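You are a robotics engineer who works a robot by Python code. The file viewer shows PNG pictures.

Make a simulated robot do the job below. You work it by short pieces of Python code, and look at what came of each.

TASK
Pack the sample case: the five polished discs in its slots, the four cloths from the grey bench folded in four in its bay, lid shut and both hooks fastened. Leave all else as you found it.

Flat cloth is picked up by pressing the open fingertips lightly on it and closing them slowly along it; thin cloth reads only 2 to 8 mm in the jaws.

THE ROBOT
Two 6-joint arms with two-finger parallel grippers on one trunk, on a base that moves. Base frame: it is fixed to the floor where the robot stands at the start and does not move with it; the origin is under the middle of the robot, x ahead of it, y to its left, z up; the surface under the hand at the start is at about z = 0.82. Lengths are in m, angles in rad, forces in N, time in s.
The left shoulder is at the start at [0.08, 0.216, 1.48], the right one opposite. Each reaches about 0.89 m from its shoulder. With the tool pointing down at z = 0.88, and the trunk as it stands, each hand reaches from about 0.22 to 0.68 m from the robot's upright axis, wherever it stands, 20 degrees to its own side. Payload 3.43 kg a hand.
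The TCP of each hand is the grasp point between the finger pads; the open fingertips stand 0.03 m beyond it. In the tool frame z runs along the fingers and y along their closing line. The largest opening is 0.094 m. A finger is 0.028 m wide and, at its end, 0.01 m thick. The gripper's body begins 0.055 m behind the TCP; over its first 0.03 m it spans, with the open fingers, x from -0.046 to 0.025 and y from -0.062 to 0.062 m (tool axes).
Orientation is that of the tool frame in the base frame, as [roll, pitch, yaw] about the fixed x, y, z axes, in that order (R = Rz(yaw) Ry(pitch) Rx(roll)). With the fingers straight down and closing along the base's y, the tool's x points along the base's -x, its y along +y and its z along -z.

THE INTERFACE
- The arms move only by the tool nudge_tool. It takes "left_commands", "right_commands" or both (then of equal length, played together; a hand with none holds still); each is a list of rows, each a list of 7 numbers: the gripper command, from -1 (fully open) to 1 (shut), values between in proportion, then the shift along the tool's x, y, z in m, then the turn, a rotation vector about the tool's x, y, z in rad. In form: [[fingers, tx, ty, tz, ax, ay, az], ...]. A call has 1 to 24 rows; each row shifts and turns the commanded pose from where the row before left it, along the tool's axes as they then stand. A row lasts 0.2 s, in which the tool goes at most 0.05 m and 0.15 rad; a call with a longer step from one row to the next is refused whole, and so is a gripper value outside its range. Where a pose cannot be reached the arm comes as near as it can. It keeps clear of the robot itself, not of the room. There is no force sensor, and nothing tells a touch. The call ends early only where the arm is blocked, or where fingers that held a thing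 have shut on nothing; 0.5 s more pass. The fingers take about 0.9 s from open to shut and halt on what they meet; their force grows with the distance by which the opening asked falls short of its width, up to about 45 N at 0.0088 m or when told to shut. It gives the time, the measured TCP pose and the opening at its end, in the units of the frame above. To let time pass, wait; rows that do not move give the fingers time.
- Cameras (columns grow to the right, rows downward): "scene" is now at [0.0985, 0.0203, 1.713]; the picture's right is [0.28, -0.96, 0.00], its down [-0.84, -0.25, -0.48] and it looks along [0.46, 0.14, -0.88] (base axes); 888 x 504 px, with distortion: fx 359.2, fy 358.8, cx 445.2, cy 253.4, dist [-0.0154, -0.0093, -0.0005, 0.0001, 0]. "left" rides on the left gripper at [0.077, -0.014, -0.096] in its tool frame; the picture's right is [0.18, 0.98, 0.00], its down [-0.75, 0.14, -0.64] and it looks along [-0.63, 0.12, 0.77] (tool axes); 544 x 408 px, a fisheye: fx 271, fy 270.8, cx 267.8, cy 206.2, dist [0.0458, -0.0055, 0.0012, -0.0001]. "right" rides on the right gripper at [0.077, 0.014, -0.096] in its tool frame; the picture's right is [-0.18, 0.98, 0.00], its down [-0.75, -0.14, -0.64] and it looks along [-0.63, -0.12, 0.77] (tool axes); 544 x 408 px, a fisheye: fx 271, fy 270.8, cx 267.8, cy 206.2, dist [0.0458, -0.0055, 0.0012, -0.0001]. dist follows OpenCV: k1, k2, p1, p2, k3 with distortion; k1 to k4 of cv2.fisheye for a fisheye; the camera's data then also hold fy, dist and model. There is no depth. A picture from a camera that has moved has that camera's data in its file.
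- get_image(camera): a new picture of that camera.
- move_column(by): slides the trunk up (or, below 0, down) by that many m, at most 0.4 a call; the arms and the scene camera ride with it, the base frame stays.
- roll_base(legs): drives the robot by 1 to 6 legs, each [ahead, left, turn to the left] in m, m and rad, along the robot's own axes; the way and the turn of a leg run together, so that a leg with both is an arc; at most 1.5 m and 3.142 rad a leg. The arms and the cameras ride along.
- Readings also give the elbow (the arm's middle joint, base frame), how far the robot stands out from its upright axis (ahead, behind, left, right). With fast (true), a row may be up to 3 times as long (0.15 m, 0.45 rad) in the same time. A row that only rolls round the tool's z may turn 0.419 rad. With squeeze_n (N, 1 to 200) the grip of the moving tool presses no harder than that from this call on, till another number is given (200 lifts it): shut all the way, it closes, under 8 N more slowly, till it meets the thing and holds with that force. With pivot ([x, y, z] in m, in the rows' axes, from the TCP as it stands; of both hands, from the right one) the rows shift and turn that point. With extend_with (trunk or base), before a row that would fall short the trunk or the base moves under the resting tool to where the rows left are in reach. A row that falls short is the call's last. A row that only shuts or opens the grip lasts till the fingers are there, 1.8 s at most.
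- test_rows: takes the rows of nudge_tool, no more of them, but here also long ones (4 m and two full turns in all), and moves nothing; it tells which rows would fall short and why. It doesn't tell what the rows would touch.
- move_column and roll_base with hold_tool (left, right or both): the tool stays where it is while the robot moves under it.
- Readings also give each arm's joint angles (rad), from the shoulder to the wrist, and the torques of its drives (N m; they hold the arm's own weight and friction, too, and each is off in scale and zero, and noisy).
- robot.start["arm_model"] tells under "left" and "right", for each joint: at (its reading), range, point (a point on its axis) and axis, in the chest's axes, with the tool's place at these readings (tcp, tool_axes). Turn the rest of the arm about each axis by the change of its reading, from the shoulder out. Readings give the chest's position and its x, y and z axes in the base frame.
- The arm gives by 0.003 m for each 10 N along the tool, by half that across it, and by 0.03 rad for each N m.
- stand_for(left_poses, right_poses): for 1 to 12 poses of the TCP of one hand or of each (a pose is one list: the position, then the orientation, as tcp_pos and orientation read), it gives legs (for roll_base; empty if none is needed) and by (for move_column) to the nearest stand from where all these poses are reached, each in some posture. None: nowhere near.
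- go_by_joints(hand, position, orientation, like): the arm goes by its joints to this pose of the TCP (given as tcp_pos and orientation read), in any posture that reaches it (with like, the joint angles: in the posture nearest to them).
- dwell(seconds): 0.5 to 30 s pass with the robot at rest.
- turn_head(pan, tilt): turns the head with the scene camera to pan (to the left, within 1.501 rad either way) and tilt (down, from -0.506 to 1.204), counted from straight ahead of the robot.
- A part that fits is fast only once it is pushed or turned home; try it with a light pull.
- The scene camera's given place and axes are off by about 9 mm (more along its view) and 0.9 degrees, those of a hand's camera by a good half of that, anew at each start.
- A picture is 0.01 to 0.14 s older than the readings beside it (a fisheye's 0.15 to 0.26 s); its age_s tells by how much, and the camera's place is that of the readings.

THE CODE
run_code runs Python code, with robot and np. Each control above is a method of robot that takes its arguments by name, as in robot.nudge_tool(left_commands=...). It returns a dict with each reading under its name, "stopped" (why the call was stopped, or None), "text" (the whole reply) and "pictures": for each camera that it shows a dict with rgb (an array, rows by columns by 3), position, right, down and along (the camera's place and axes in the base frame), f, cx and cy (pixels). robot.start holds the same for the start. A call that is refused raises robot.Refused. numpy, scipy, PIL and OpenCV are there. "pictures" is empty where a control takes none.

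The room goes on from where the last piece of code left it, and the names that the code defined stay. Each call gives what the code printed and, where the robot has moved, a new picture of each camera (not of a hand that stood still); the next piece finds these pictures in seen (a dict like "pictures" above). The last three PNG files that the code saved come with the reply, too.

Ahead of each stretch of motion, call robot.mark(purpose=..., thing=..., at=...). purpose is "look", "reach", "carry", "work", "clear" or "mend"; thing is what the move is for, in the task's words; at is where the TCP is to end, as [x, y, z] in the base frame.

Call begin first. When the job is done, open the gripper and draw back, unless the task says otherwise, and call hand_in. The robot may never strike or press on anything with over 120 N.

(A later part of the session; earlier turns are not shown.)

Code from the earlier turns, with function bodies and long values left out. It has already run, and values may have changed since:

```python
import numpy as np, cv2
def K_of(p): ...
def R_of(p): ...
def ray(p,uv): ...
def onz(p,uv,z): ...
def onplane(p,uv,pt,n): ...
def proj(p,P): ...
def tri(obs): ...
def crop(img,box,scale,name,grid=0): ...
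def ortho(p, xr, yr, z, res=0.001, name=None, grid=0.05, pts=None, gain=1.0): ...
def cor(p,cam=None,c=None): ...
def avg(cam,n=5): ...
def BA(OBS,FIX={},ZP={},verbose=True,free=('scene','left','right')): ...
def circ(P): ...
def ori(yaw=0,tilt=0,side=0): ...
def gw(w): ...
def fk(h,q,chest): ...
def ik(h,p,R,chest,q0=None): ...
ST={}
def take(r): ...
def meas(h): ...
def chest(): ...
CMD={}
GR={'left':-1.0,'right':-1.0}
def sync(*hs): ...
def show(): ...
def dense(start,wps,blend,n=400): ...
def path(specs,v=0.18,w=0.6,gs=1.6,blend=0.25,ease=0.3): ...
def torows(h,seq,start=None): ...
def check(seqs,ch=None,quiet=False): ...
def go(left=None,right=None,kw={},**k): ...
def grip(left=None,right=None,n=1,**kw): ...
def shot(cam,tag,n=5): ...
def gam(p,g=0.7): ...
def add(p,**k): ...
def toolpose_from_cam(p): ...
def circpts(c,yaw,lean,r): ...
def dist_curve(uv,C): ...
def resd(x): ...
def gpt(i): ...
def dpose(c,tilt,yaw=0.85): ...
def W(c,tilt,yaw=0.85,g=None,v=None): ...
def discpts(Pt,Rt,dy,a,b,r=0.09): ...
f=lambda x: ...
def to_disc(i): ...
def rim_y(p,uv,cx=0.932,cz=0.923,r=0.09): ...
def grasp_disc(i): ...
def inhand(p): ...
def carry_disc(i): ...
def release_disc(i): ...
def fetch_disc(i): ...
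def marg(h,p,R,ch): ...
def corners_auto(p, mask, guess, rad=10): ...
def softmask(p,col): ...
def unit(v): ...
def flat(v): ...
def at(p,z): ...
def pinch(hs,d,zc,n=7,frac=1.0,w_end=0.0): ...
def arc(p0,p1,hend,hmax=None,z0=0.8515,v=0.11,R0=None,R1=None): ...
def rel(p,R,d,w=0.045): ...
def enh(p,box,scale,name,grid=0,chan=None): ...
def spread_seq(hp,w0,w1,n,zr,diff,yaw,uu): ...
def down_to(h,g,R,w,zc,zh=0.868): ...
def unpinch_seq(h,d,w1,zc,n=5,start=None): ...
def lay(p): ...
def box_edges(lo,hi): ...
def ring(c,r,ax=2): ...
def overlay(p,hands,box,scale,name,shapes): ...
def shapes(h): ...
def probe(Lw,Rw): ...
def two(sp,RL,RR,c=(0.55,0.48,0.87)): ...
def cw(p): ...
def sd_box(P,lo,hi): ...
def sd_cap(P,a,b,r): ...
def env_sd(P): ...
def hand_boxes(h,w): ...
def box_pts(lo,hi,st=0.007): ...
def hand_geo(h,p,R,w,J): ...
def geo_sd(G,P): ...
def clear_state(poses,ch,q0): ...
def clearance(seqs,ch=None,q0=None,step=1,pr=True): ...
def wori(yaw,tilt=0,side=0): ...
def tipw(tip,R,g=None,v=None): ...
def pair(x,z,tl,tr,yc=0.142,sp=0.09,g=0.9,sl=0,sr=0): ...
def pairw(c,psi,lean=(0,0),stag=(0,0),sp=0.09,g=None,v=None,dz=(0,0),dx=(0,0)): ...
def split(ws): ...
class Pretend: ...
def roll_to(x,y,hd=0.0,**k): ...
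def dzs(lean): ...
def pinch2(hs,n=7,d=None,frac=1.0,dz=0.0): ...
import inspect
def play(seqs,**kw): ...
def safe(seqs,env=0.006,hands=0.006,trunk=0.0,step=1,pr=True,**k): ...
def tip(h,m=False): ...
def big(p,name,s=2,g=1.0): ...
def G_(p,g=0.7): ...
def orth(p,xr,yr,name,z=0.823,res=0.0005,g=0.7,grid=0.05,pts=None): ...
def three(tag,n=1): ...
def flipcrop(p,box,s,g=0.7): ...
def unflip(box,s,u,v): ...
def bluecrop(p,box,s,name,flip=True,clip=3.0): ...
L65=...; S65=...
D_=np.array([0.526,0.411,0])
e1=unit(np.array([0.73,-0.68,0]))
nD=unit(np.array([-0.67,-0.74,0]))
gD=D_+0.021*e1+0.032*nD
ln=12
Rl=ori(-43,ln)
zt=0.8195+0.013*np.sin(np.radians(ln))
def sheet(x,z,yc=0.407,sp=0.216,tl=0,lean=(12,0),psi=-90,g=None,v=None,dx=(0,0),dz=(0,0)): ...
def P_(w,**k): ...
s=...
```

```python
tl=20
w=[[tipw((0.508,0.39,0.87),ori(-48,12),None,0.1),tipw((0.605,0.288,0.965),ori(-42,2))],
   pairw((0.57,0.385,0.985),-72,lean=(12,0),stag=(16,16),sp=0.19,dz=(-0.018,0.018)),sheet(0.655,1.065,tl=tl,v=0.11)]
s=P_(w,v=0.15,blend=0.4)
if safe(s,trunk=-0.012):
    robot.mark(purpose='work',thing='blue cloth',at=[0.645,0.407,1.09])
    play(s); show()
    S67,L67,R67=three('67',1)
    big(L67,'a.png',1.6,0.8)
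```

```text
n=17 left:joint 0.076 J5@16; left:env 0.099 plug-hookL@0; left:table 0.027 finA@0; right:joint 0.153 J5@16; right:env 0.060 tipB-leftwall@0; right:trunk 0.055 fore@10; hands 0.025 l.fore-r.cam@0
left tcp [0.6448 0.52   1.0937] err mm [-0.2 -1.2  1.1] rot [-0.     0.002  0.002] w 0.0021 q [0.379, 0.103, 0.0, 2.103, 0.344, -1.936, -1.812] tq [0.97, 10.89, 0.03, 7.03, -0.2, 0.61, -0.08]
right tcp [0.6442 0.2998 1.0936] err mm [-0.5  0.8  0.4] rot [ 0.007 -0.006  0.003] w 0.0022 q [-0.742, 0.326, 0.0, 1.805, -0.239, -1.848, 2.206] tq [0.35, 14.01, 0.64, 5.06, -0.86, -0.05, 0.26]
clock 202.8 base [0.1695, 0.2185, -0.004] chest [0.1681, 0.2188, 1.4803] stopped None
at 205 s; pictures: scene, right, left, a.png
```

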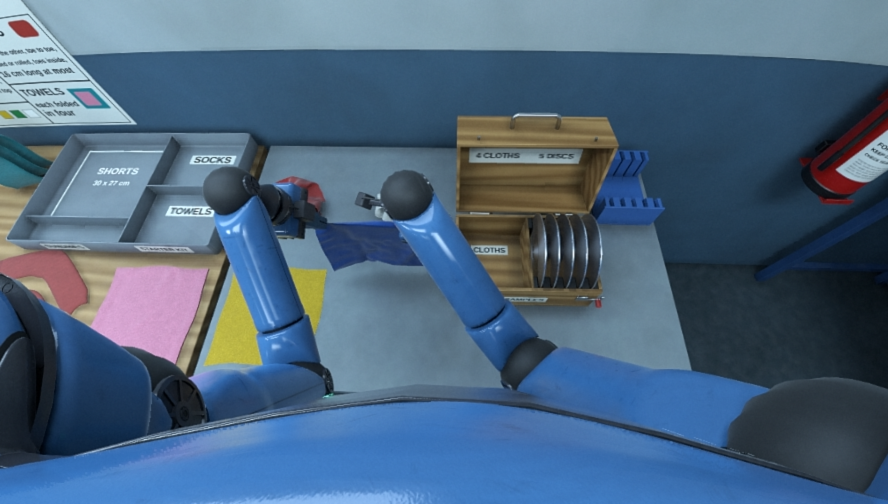

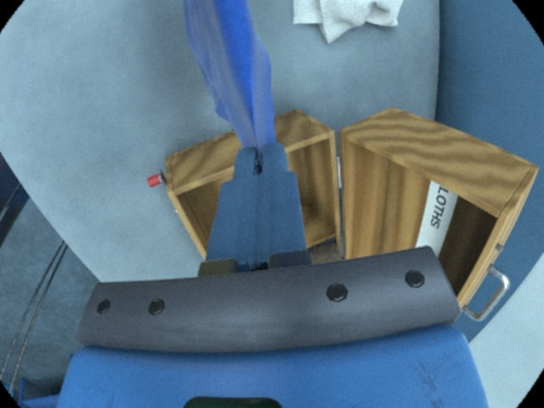

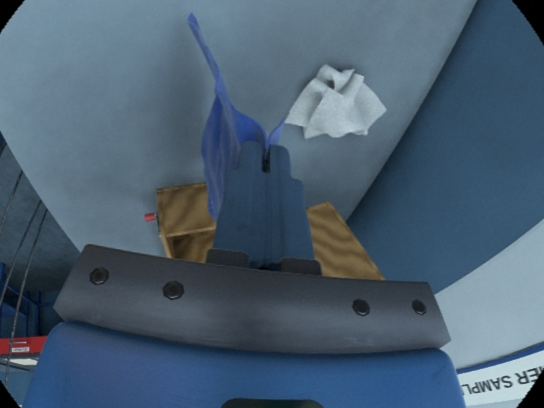

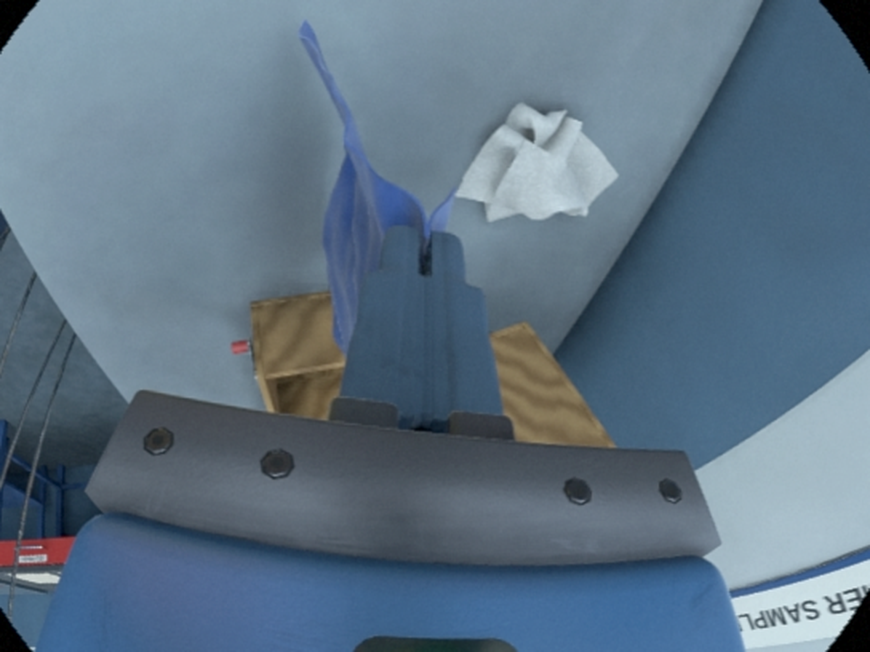

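```python
YC=0.413
w=[sheet(0.625,1.03,YC,tl=19),sheet(0.545,0.955,YC,tl=13),sheet(0.478,0.898,YC,tl=8)]
s=P_(w,v=0.11,blend=0.4)
if safe(s,trunk=-0.012,step=2):
    robot.mark(purpose='work',thing='blue cloth',at=[0.474,YC,0.928])
    play(s); show()
    S68,L68,R68=three('68',2)
    orth(S68,(0.40,0.72),(0.24,0.60),'a.png',res=0.0004,z=0.821)
    orth(L68,(0.40,0.72),(0.24,0.60),'b.png',res=0.0004,z=0.821)
```

```text
n=13 left:joint 0.084 J5@0; left:env 0.270 tipA-hookL@8; left:trunk 0.052 fore@12; right:joint 0.158 J5@0; right:env 0.062 tipA-hookL@8; right:trunk 0.053 fore@4; hands 0.094 r.cam-l.plug@4
STOPPED: None ['left hand out of reach, approached as far as the arm can']
clock: 208.1
left_tcp_pos: [0.4911, 0.5259, 0.9434]
left_orientation: [2.969, 0.209, 1.534]
left_width: 0.0021
left_joint angles: [0.581, -0.297, 0.0, 2.04, 0.272, -1.714, -2.122]
left_joint torques: [0.93, 5.07, 0.21, 7.98, -0.24, 0.47, -0.1]
left_elbow: [0.189, 0.395, 1.123]
left hand out of reach, approached as far as the arm can: row 12 (row 12: the arm would meet the robot's body; short by 0.016 m and 0.017 rad)
right_tcp_pos: [0.4786, 0.3063, 0.9322]
right_orientation: [2.99, -0.011, 1.578]
right_width: 0.0022
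right_joint angles: [-0.988, 0.016, 0.0, 1.723, -0.12, -1.642, 2.532]
right_joint torques: [0.77, 8.27, 0.48, 5.39, -0.41, -0.93, 0.1]
right_elbow: [0.27, 0.038, 1.119]
left joints allow a turn about the tool's z of: [0.873, -5.061]
right joints allow a turn about the tool's z of: [0.349, -5.411]
trunk travel left (down, up): [-0.812, 0.028]
robot x, y, heading: [0.1695, 0.2185, -0.004]
stands out: [0.36, 0.38, 0.43, 0.37]
chest position: [0.168, 0.2186, 1.4803]
chest axes: [[1.0, -0.0048, -0.0002], [0.0048, 1.0, -0.0001], [0.0002, 0.0001, 1.0]]
head pan, tilt: [0.052, 1.098]
Traceback (most recent call last):
  File "code90", line 7, in <module>
    play(s); show()
    ~~~~^^^
RuntimeError: stopped
at 208 s; pictures: scene, right, left
```

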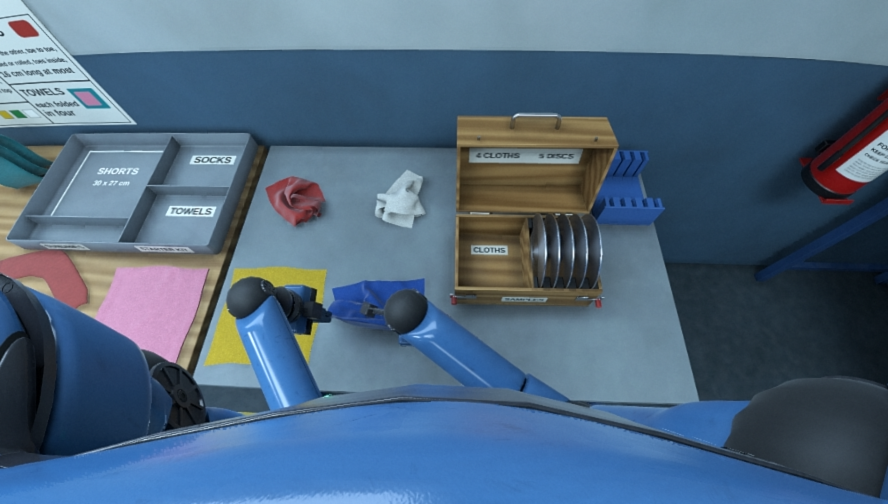

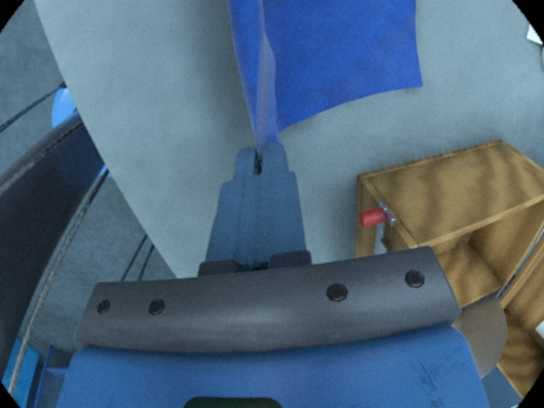

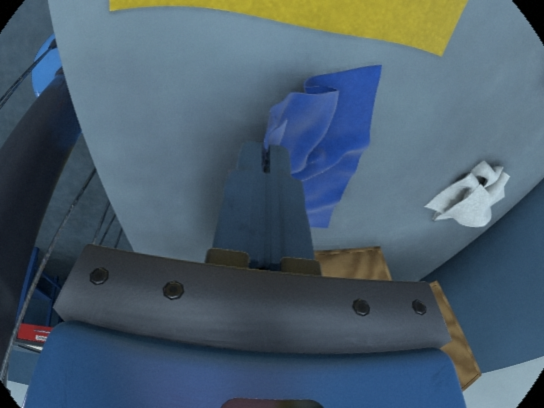

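```python
src4='''
def rowtest(seqs,pr=True):
    n=len(next(iter(seqs.values()))); idx=sorted(set([int(round(a)) for a in np.linspace(0,n-1,min(n,24))]))
    r=robot.test_rows(**{h+'_commands':torows(h,[s[i] for i in idx]) for h,s in seqs.items()})
    return r
def P_(w,**k): 
    return path({'left':[a[0] for a in w],'right':[a[1] for a in w]},**k)
def sheet(x,z,yc=0.407,sp=0.216,tl=0,lean=(12,0),psi=-90,g=None,v=None,dx=(0,0),dz=(0,0)):
    return pairw((x,yc,z),psi,lean=lean,stag=(tl,tl),sp=sp,g=g,v=v,dx=dx,dz=dz)
'''
exec(src4); open('helpers.py','a').write(src4)
ST.pop('left hand out of reach, approached as far as the arm can',None)
print(tip('left'),tip('right'),GR)
r=rowtest(P_([sheet(0.46,0.89,YC,tl=8)])); print(r.keys()); print(r['text'])
r=rowtest(P_([sheet(0.56,0.85,YC,tl=0)])); print(r.keys()); print(r['text'])
S68,L68,R68=three('68',4)
orth(S68,(0.40,0.72),(0.24,0.60),'a.png',res=0.0004,z=0.821)
orth(L68,(0.40,0.72),(0.24,0.60),'b.png',res=0.0004,z=0.821)
bluecrop(L68,(240,50,400,240),5,'c.png',clip=1.5)
```

```text
[0.496  0.5196 0.9145] [0.4831 0.3067 0.9025] {'left': 1.0, 'right': 1.0}
dict_keys(['stopped', 'text', 'left hand would fall short', 'pictures'])
left hand would fall short: row 1, 2, 3 (row 1: the arm would meet the robot's body; short by 0.01 m and 0.0 rad; no clear posture reaches the last pose from here; it does with the base 0.0 m ahead and 0.1 to the left; it does with the tool turned by [0.0, 0.262, -0.052] rad about the base axes; with extend_with the robot looks for a place from which the rows are in reach)
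dict_keys(['stopped', 'text', 'every row is in reach', 'pictures'])
every row is in reach
at 208 s; pictures: scene, a.png, b.png, c.png
```

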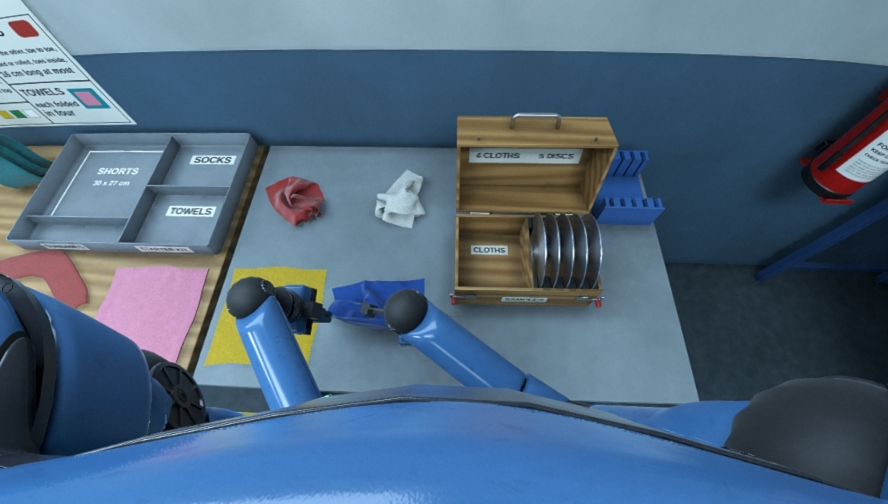

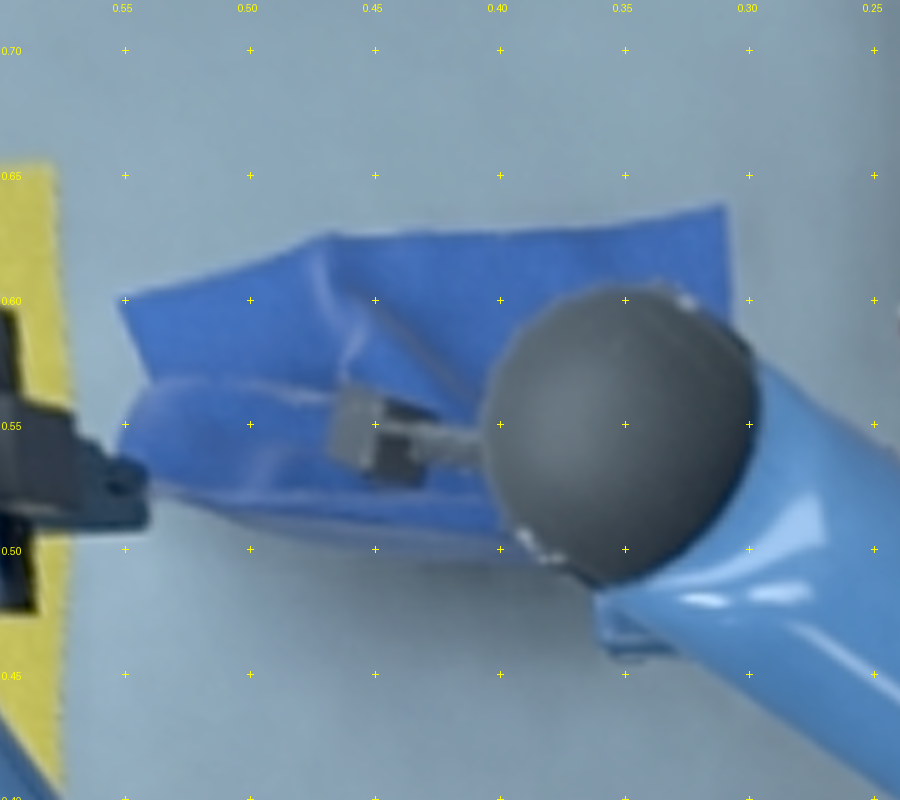

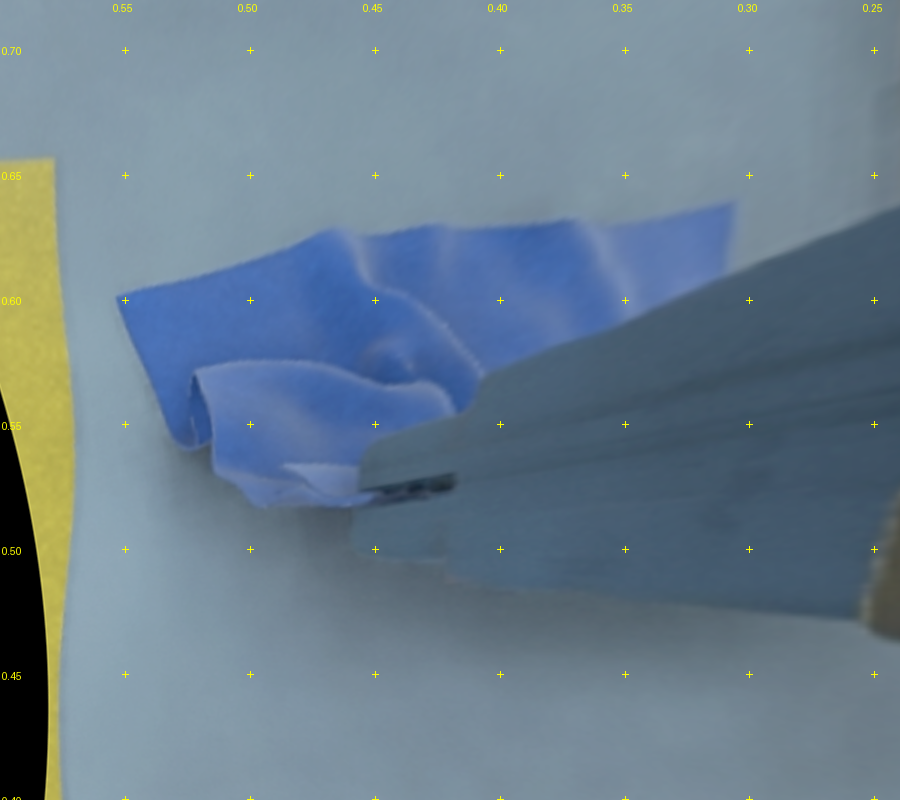

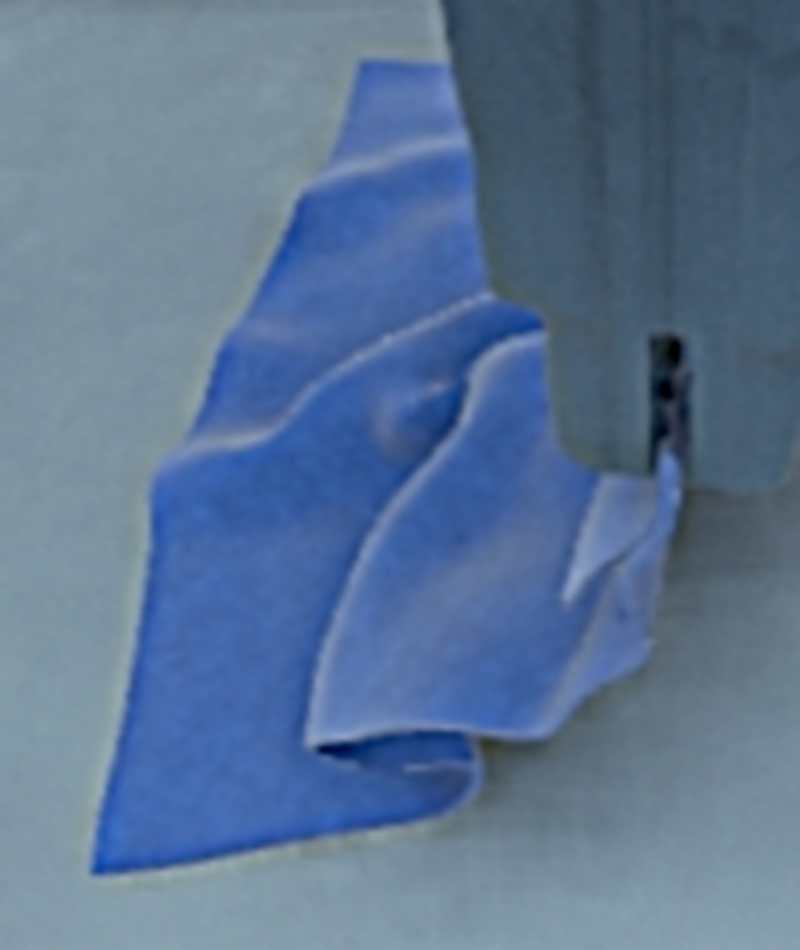

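```python
src5='''
def ok(seqs,trunk=-0.015,**k):
    a=safe(seqs,trunk=trunk,**k); r=rowtest(seqs); b='every row is in reach' in r
    if not b: print(r['text'])
    return a and b
'''
exec(src5); open('helpers.py','a').write(src5)
for ln,t1,t2 in[(6,2,-8),(3,3,-5),(0,5,-3),(0,8,0)]:
    w=[sheet(0.487,0.945,YC-0.003,tl=t1,lean=(ln,0),dz=(0.017,-0.017)),sheet(0.44,0.895,YC-0.006,tl=t2,lean=(ln,0))]
    s=P_(w,v=0.09,blend=0.4); print(ln,t1,t2,ok(s))
```

```text
n=10 left:joint 0.086 J5@4; left:env 0.262 plug-hookL@9; right:joint 0.209 J5@5; right:env 0.070 tipA-hookL@2; hands 0.082 l.plug-r.cam@4
6 2 -8 True
n=10 left:joint 0.134 J5@4; left:env 0.259 plug-hookL@9; right:joint 0.224 J5@4; right:env 0.070 tipA-hookL@2; hands 0.077 l.plug-r.cam@4
3 3 -5 True
n=10 left:joint 0.196 J5@4; left:env 0.255 plug-hookL@9; right:joint 0.243 J5@4; right:env 0.070 tipA-hookL@2; hands 0.072 l.plug-r.cam@5
0 5 -3 True
n=10 left:joint 0.252 J5@3; left:env 0.257 plug-hookL@9; left:trunk 0.055 fore@9; right:joint 0.272 J5@4; right:env 0.070 tipA-hookL@2; right:trunk 0.060 fore@3; hands 0.072 l.plug-r.cam@7
left hand would fall short: row 1, 2, 3, 4, 5, 6, 7, 8, 9, 10 (row 1: the arm would meet the robot's body; short by 0.004 m and 0.017 rad; the last pose is in reach with the trunk moved by -0.1 m; with extend_with the robot looks for a place from which the rows are in reach)
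0 8 0 False
at 208 s; pictures: scene
```

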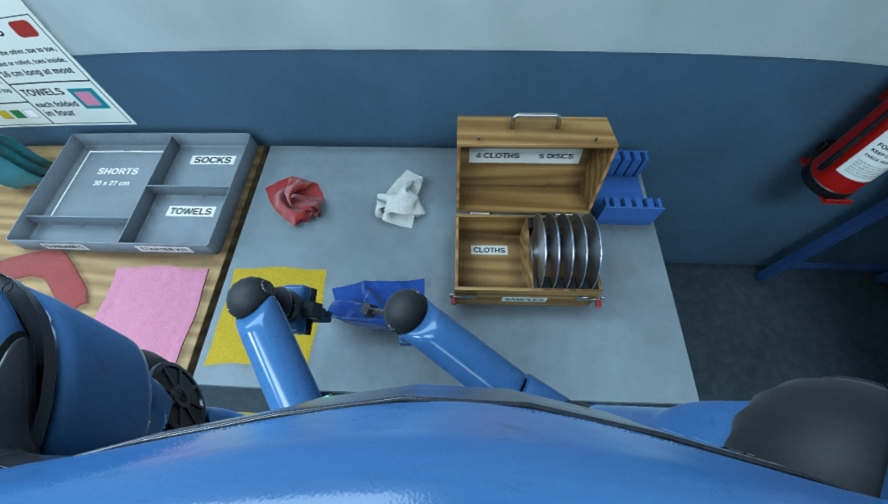

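```python
w=[sheet(0.487,0.945,YC,tl=1,lean=(6,0),dz=(0.017,-0.017)),sheet(0.44,0.895,YC,tl=-9,lean=(5,0))]
s=P_(w,v=0.08,blend=0.4)
if ok(s):
    robot.mark(purpose='mend',thing='blue cloth',at=[0.445,YC,0.925])
    play(s); show()
    S69,L69,R69=three('69',3)
    orth(S69,(0.40,0.72),(0.24,0.60),'a.png',res=0.0004,z=0.821)
    orth(L69,(0.40,0.72),(0.24,0.60),'b.png',res=0.0004,z=0.821)
    orth(R69,(0.40,0.72),(0.24,0.60),'c.png',res=0.0004,z=0.821)
```

```text
n=10 left:joint 0.067 J5@4; left:env 0.265 plug-hookL@9; right:joint 0.202 J5@5; right:env 0.071 tipA-hookL@2; hands 0.081 l.plug-r.cam@5
left tcp [0.4445 0.5236 0.925 ] err mm [-0.2 -0.   0.5] rot [0.004 0.005 0.001] w 0.0021 q [0.443, -0.288, 0.0, 1.988, 0.009, -1.881, -1.998] tq [0.63, 5.11, 0.14, 7.56, -0.85, 0.1, -0.04]
right tcp [0.445  0.3054 0.9248] err mm [0.3 0.4 0.2] rot [-0.    -0.005 -0.004] w 0.0022 q [-0.927, 0.065, 0.0, 1.642, 0.126, -1.796, 2.52] tq [0.53, 7.95, 0.58, 5.01, -0.25, -1.08, 0.13]
clock 210.5 base [0.1695, 0.2185, -0.004] chest [0.1678, 0.2185, 1.4803] stopped None
at 211 s; pictures: scene, right, left, a.png, b.png, c.png
```

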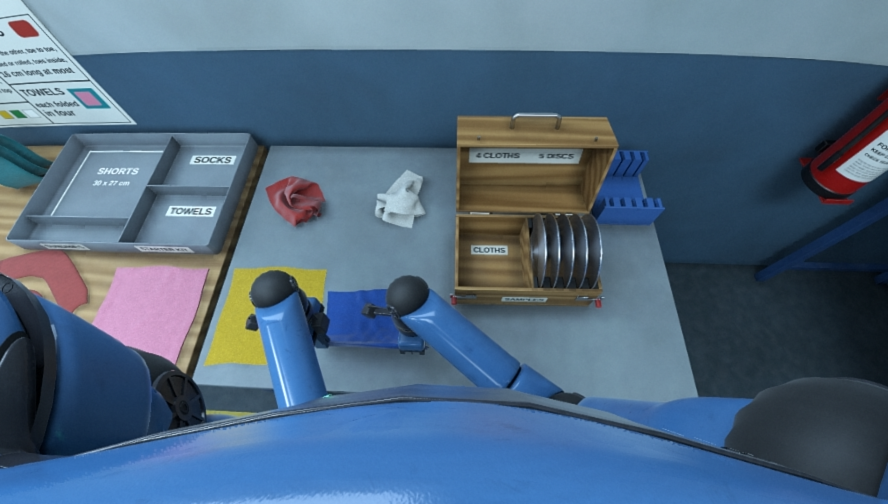

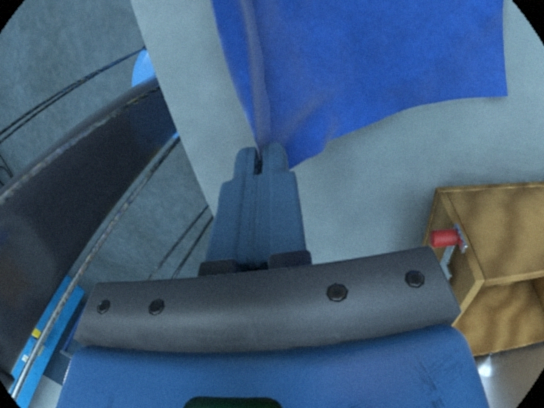

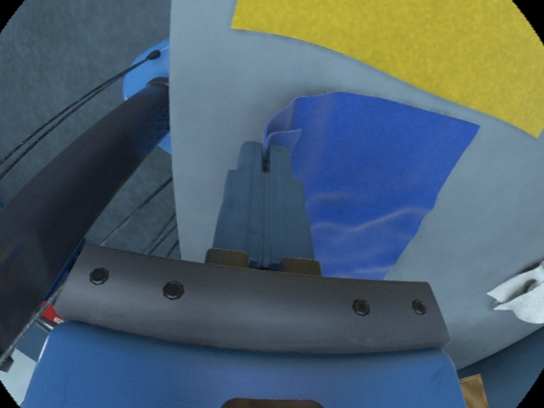

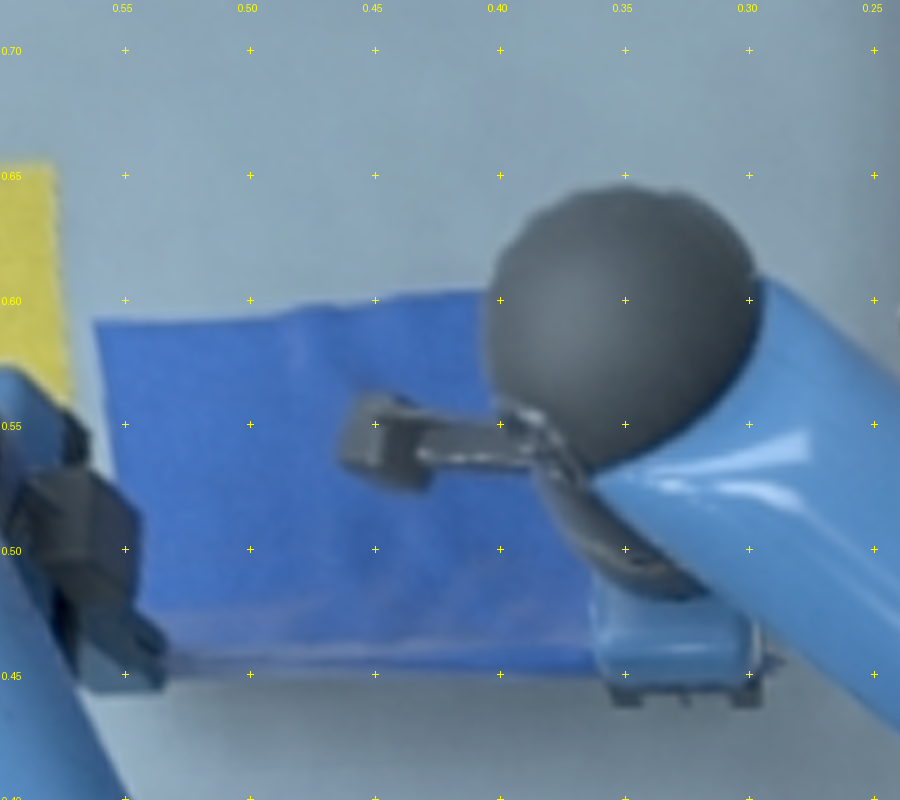

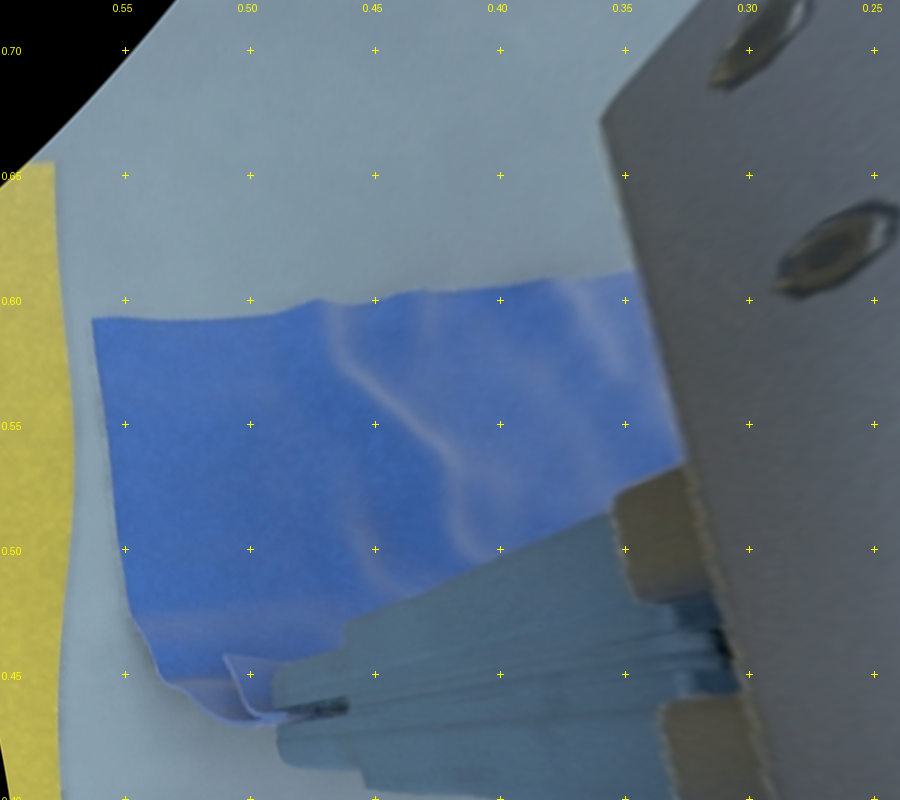

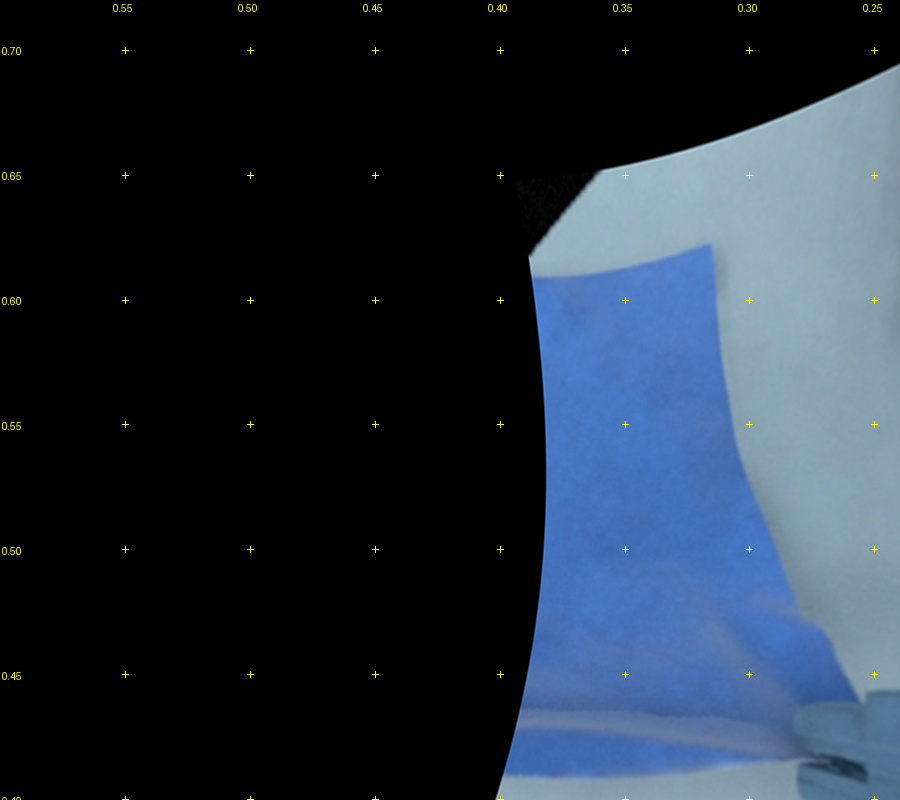

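```python
cL=np.array([0.592,0.563,0]); cR=np.array([0.622,0.316,0]); e=unit(cR-cL); n_=np.array([-e[1],e[0],0]); mid=(cL+cR)/2; psi=np.degrees(np.arctan2(e[1],e[0])); print(psi,n_)
def sf(d,z,tl,ps=psi,v=None,ln=6):
    c=mid+n_*d; return pairw((c[0],c[1],z),ps,lean=(ln,0),stag=(tl,tl),sp=0.216,v=v,dx=(-0.002,0.002),dz=dzs((ln,0)))
w=[sheet(0.475,0.899,0.422,tl=-10,lean=(5,0),psi=-86),sf(-0.092,0.887,-10),sf(-0.064,0.860,-7),sf(-0.049,0.835,-2,v=0.06),sf(-0.047,0.8215,0,v=0.03)]
s=P_(w,v=0.08,blend=0.3)
if ok(s):
    robot.mark(purpose='work',thing='blue cloth',at=[0.56,0.434,0.852])
    play(s); show()
    S70,L70,R70=three('70',2)
    orth(L70,(0.40,0.72),(0.24,0.60),'b.png',res=0.0004,z=0.821)
    orth(R70,(0.40,0.72),(0.24,0.60),'c.png',res=0.0004,z=0.821)
```

```text
-83.07491826160732 [0.9927 0.1206 0.    ]
n=15 left:joint 0.093 J5@3; left:env 0.258 cam-tray@14; left:table 0.025 finA@14; right:joint 0.198 J5@2; right:env 0.039 plug-hookL@14; right:table 0.026 finA@14; right:trunk 0.053 fore@6; hands 0.082 r.cam-l.plug@1
left tcp [0.5446 0.544  0.8546] err mm [-0.4  0.1  1.9] rot [ 0.001  0.007 -0.001] w 0.0021 q [0.424, -0.077, 0.0, 1.581, 0.096, -1.541, -1.874] tq [1.27, 7.62, 0.12, 6.13, -1.03, 0.44, -0.01]
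right tcp [0.5749 0.3271 0.8531] err mm [-0.5  0.2  1.6] rot [ 0.005  0.002 -0.002] w 0.0022 q [-0.782, 0.342, 0.0, 1.047, 0.005, -1.389, 2.229] tq [1.89, 10.7, 0.57, 4.13, -1.17, -0.98, 0.0]
clock 213.9 base [0.1695, 0.2185, -0.004] chest [0.1667, 0.218, 1.4805] stopped None
at 214 s; pictures: scene, right, left, b.png, c.png
```

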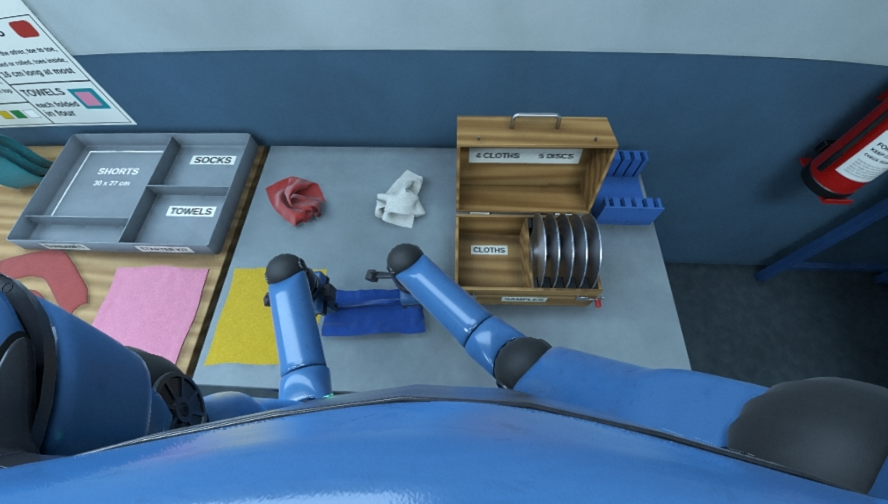

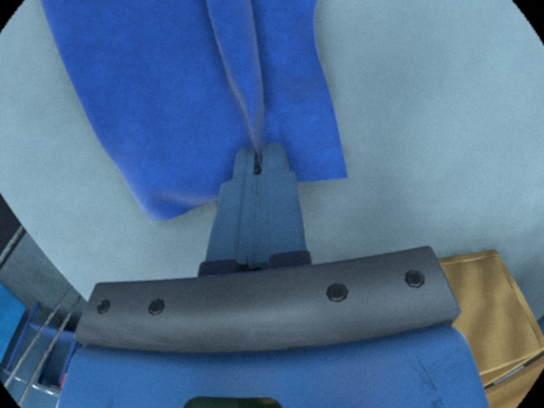

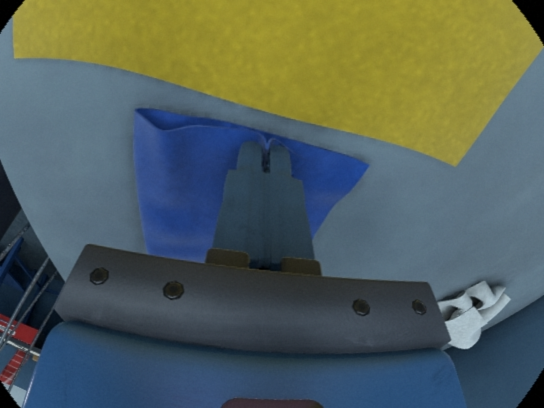

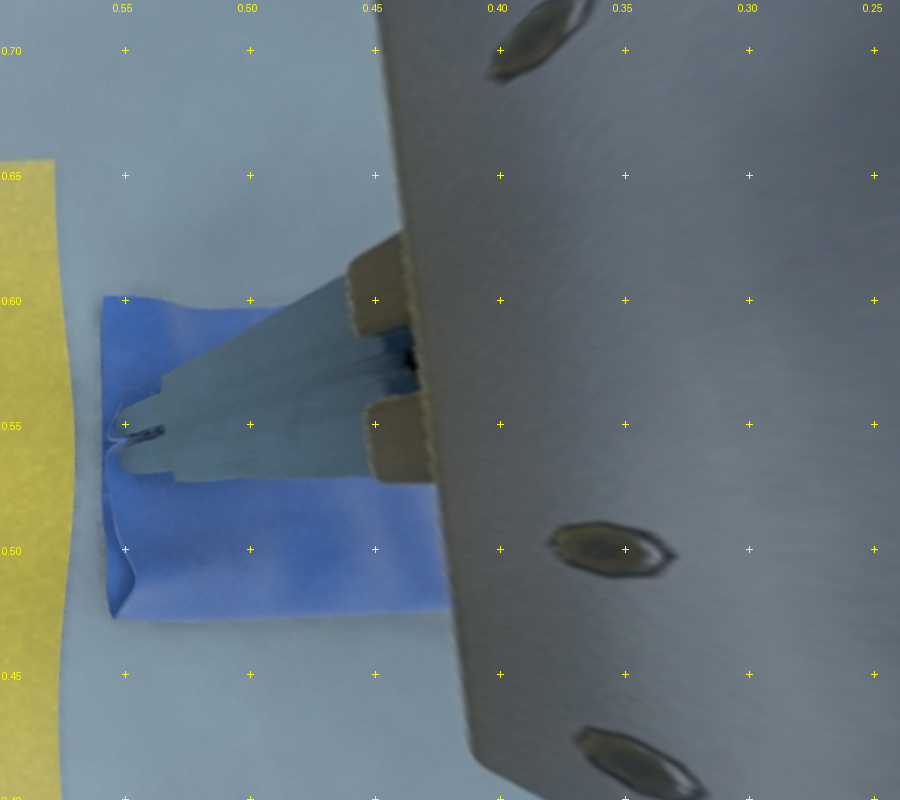

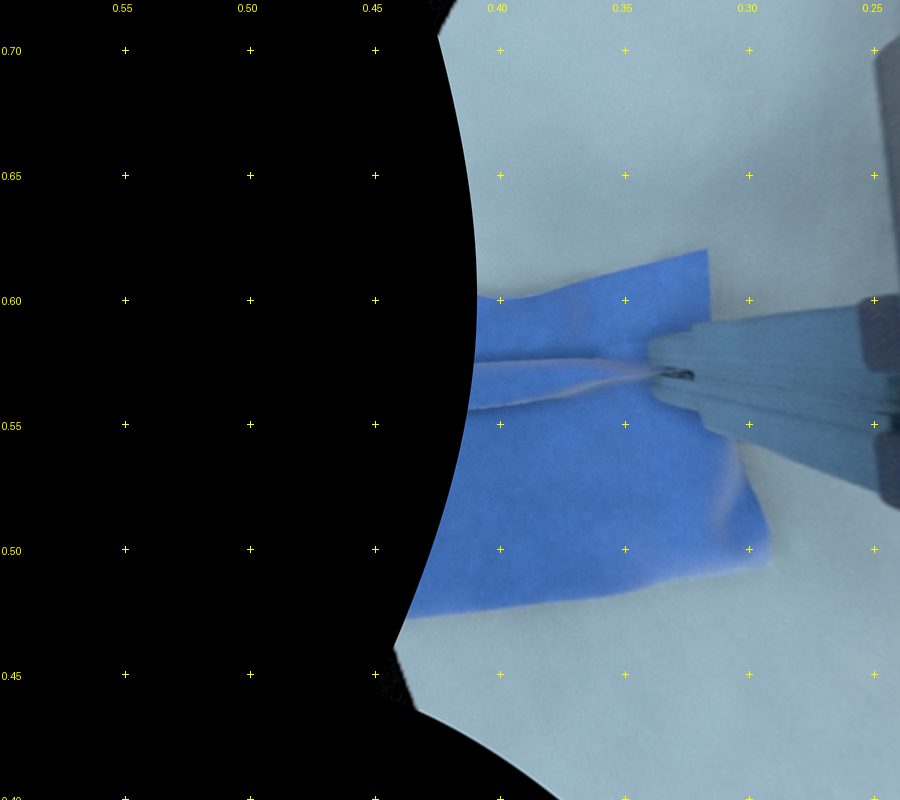

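```python
zl,zr=CMD['left'][0][2],CMD['right'][0][2]
s={'left':unpinch_seq('left',-n_,0.040,zl+0.0007,5),'right':unpinch_seq('right',-n_,0.040,zr+0.0005,5)}
robot.mark(purpose='work',thing='blue cloth',at=[0.578,0.436,0.852])
play(s)
LEAN=(30,-2)
def mid2(c,z,psi,g=None,v=None,sp=0.092,lean=LEAN): return pairw((c[0],c[1],z),psi,lean=lean,sp=sp,g=g,v=v,dz=dzs(lean))
up_=[(CMD[h][0]+[0,0,0.025],CMD[h][1],None,0.08) for h in('left','right')]
w=[up_,[tipw((0.51,0.50,0.868),ori(-40,20),gw(0.06)),tipw((0.605,0.365,0.868),ori(-38,-2),gw(0.06))],mid2((0.54,0.428),0.86,4,gw(0.08))]
s=P_(w,v=0.15,w=0.8)
if ok(s):
    robot.mark(purpose='reach',thing='blue cloth midline',at=[0.54,0.428,0.89])
    play(s); show()
    S71,L71,R71=three('71',3)
    orth(S71,(0.40,0.72),(0.24,0.60),'a.png',res=0.0004,z=0.822)
    orth(L71,(0.40,0.72),(0.24,0.60),'b.png',res=0.0004,z=0.822)
    orth(R71,(0.40,0.72),(0.24,0.60),'c.png',res=0.0004,z=0.822)
```

```text
Traceback (most recent call last):
  File "code95", line 10, in <module>
    s=P_(w,v=0.15,w=0.8)
TypeError: P_() got multiple values for argument 'w'
at 216 s; pictures: scene, right, left
```

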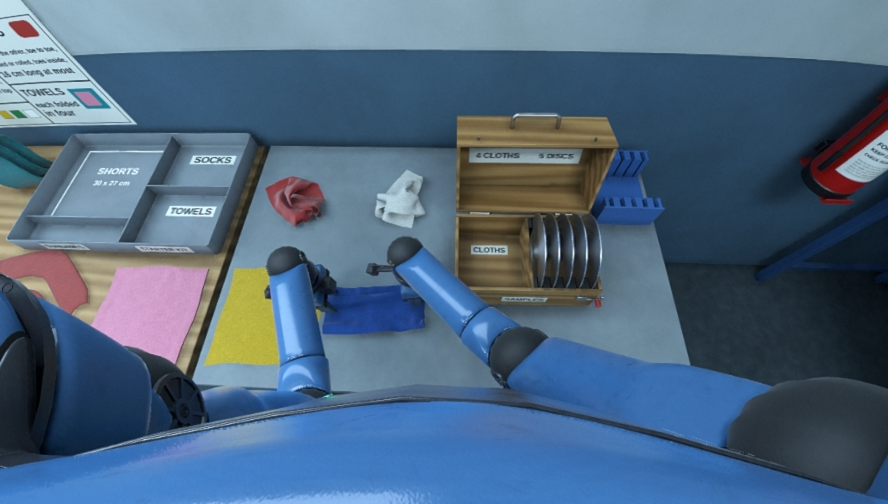

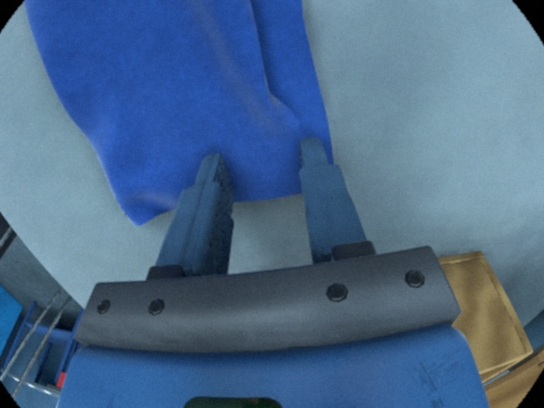

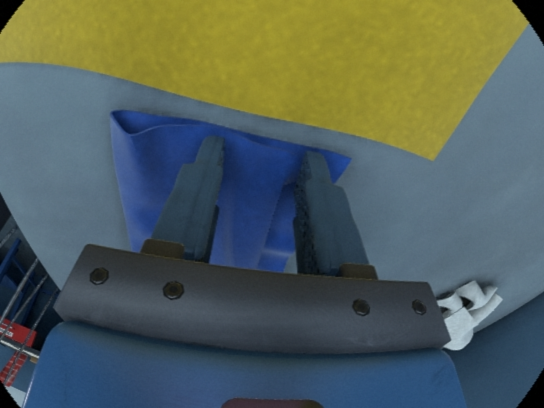

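```python
def P_(wp,**k): 
    return path({'left':[a[0] for a in wp],'right':[a[1] for a in wp]},**k)
open('helpers.py','a').write('''
def P_(wp,**k): 
    return path({'left':[a[0] for a in wp],'right':[a[1] for a in wp]},**k)
''')
S71,L71,R71=three('71',5)
bluecrop(S71,(315,270,435,345),9,'a.png',False,2)
bluecrop(L71,(190,110,370,280),5,'b.png',False,2)
bluecrop(R71,(170,0,350,200),5,'c.png',False,2)
```

```text
at 216 s; pictures: a.png, b.png, c.png
```

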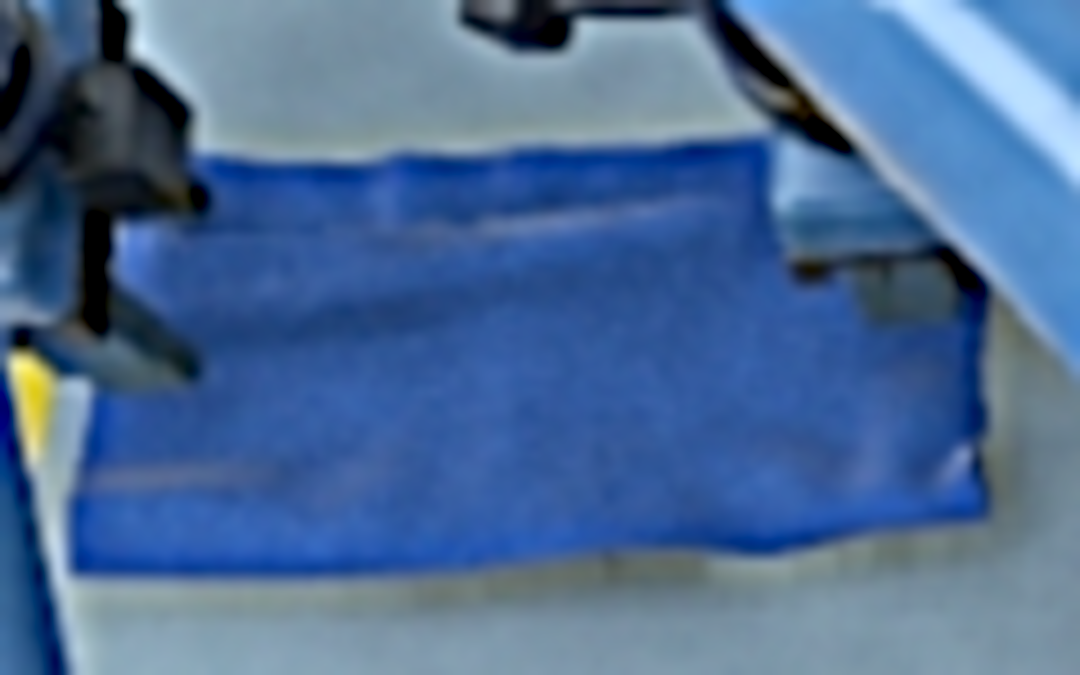

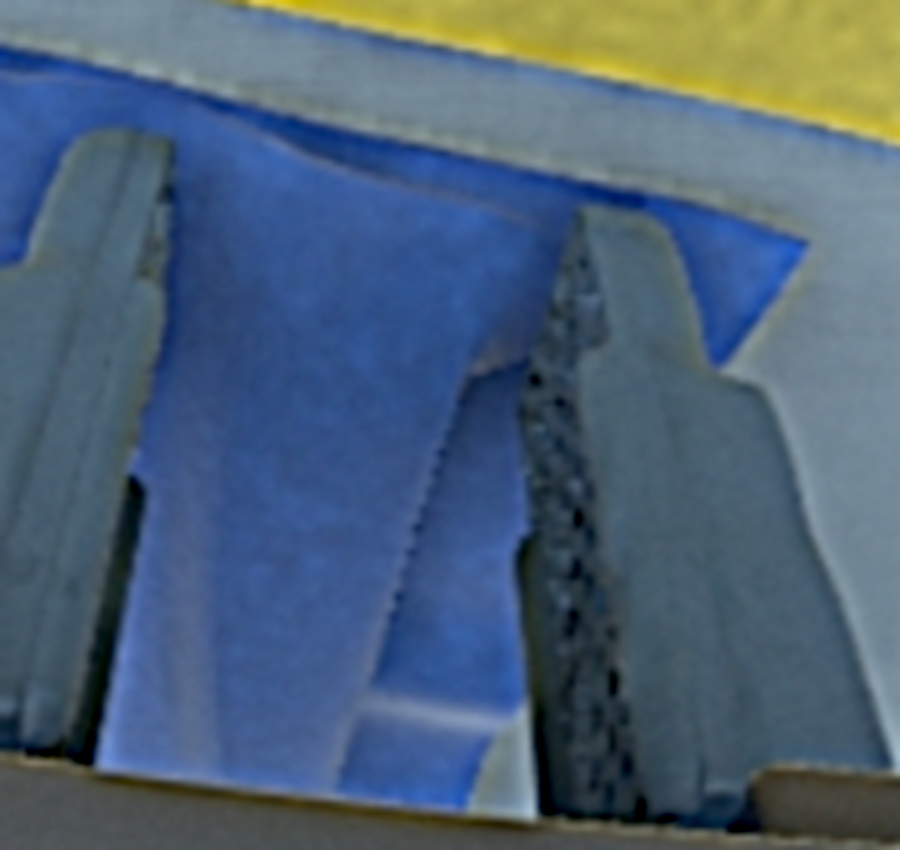

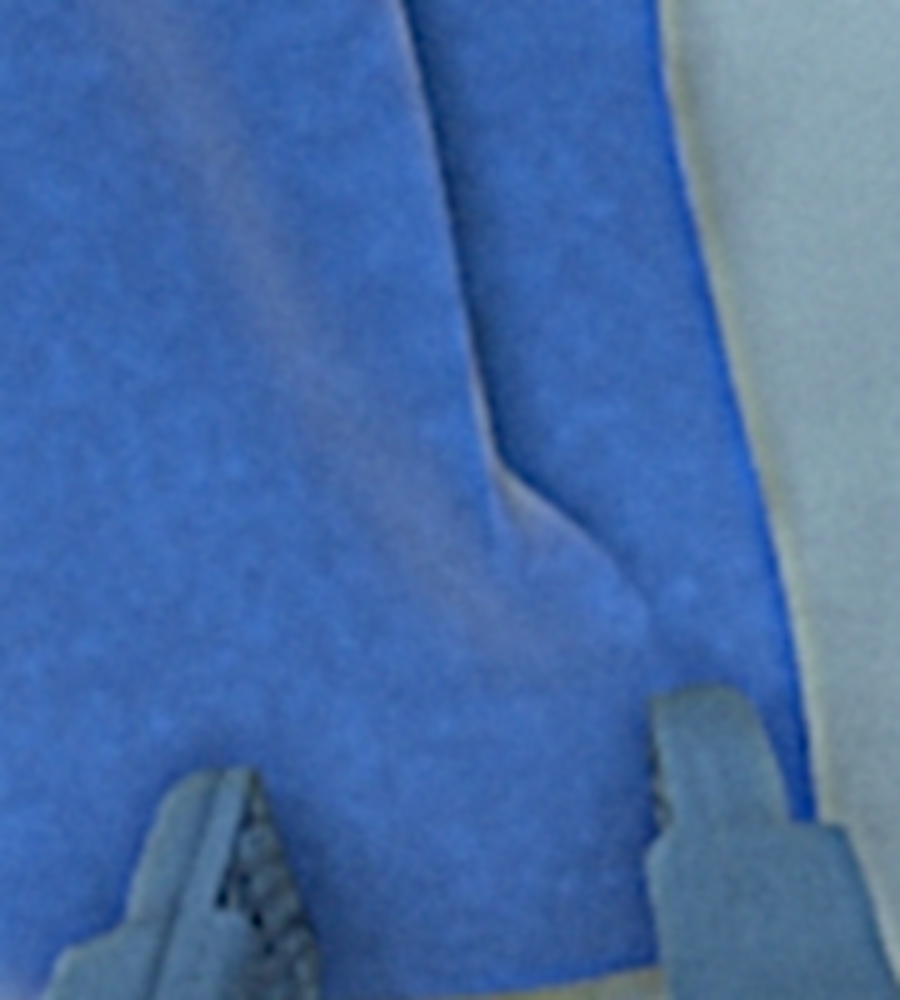

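```python
wp=[[(CMD['left'][0]-e*0.006+n_*0.002+[0,0,-0.0007],CMD['left'][1],None,0.015),(CMD['right'][0]+e*0.010+n_*0.001+[0,0,-0.0007],CMD['right'][1],None,0.015)]]
s=P_(wp)
robot.mark(purpose='work',thing='blue cloth',at=[0.58,0.434,0.852])
play(s); show()
S72,L72,R72=three('72',4)
bluecrop(S72,(315,270,435,345),9,'a.png',False,2)
bluecrop(L72,(190,110,370,280),5,'b.png',False,2)
bluecrop(R72,(170,0,350,200),5,'c.png',False,2)
```

```text
left tcp [0.5638 0.5542 0.8531] err mm [-0.3  1.9  0.4] rot [ 0.005  0.002 -0.003] w 0.0404 q [0.428, -0.021, 0.0, 1.52, 0.094, -1.531, -1.88] tq [0.42, 8.29, 0.22, 7.34, 0.02, 0.19, -0.1]
right tcp [0.595  0.3186 0.8526] err mm [-0.4 -0.6  1.3] rot [-0.002  0.    -0.003] w 0.0398 q [-0.742, 0.374, 0.0, 1.0, -0.002, -1.374, 2.19] tq [0.39, 12.03, 1.04, 4.42, -0.34, -0.4, 0.11]
clock 217.2 base [0.1695, 0.2186, -0.004] chest [0.1675, 0.2188, 1.4803] stopped None
at 217 s; pictures: scene, right, left, a.png, b.png, c.png
```

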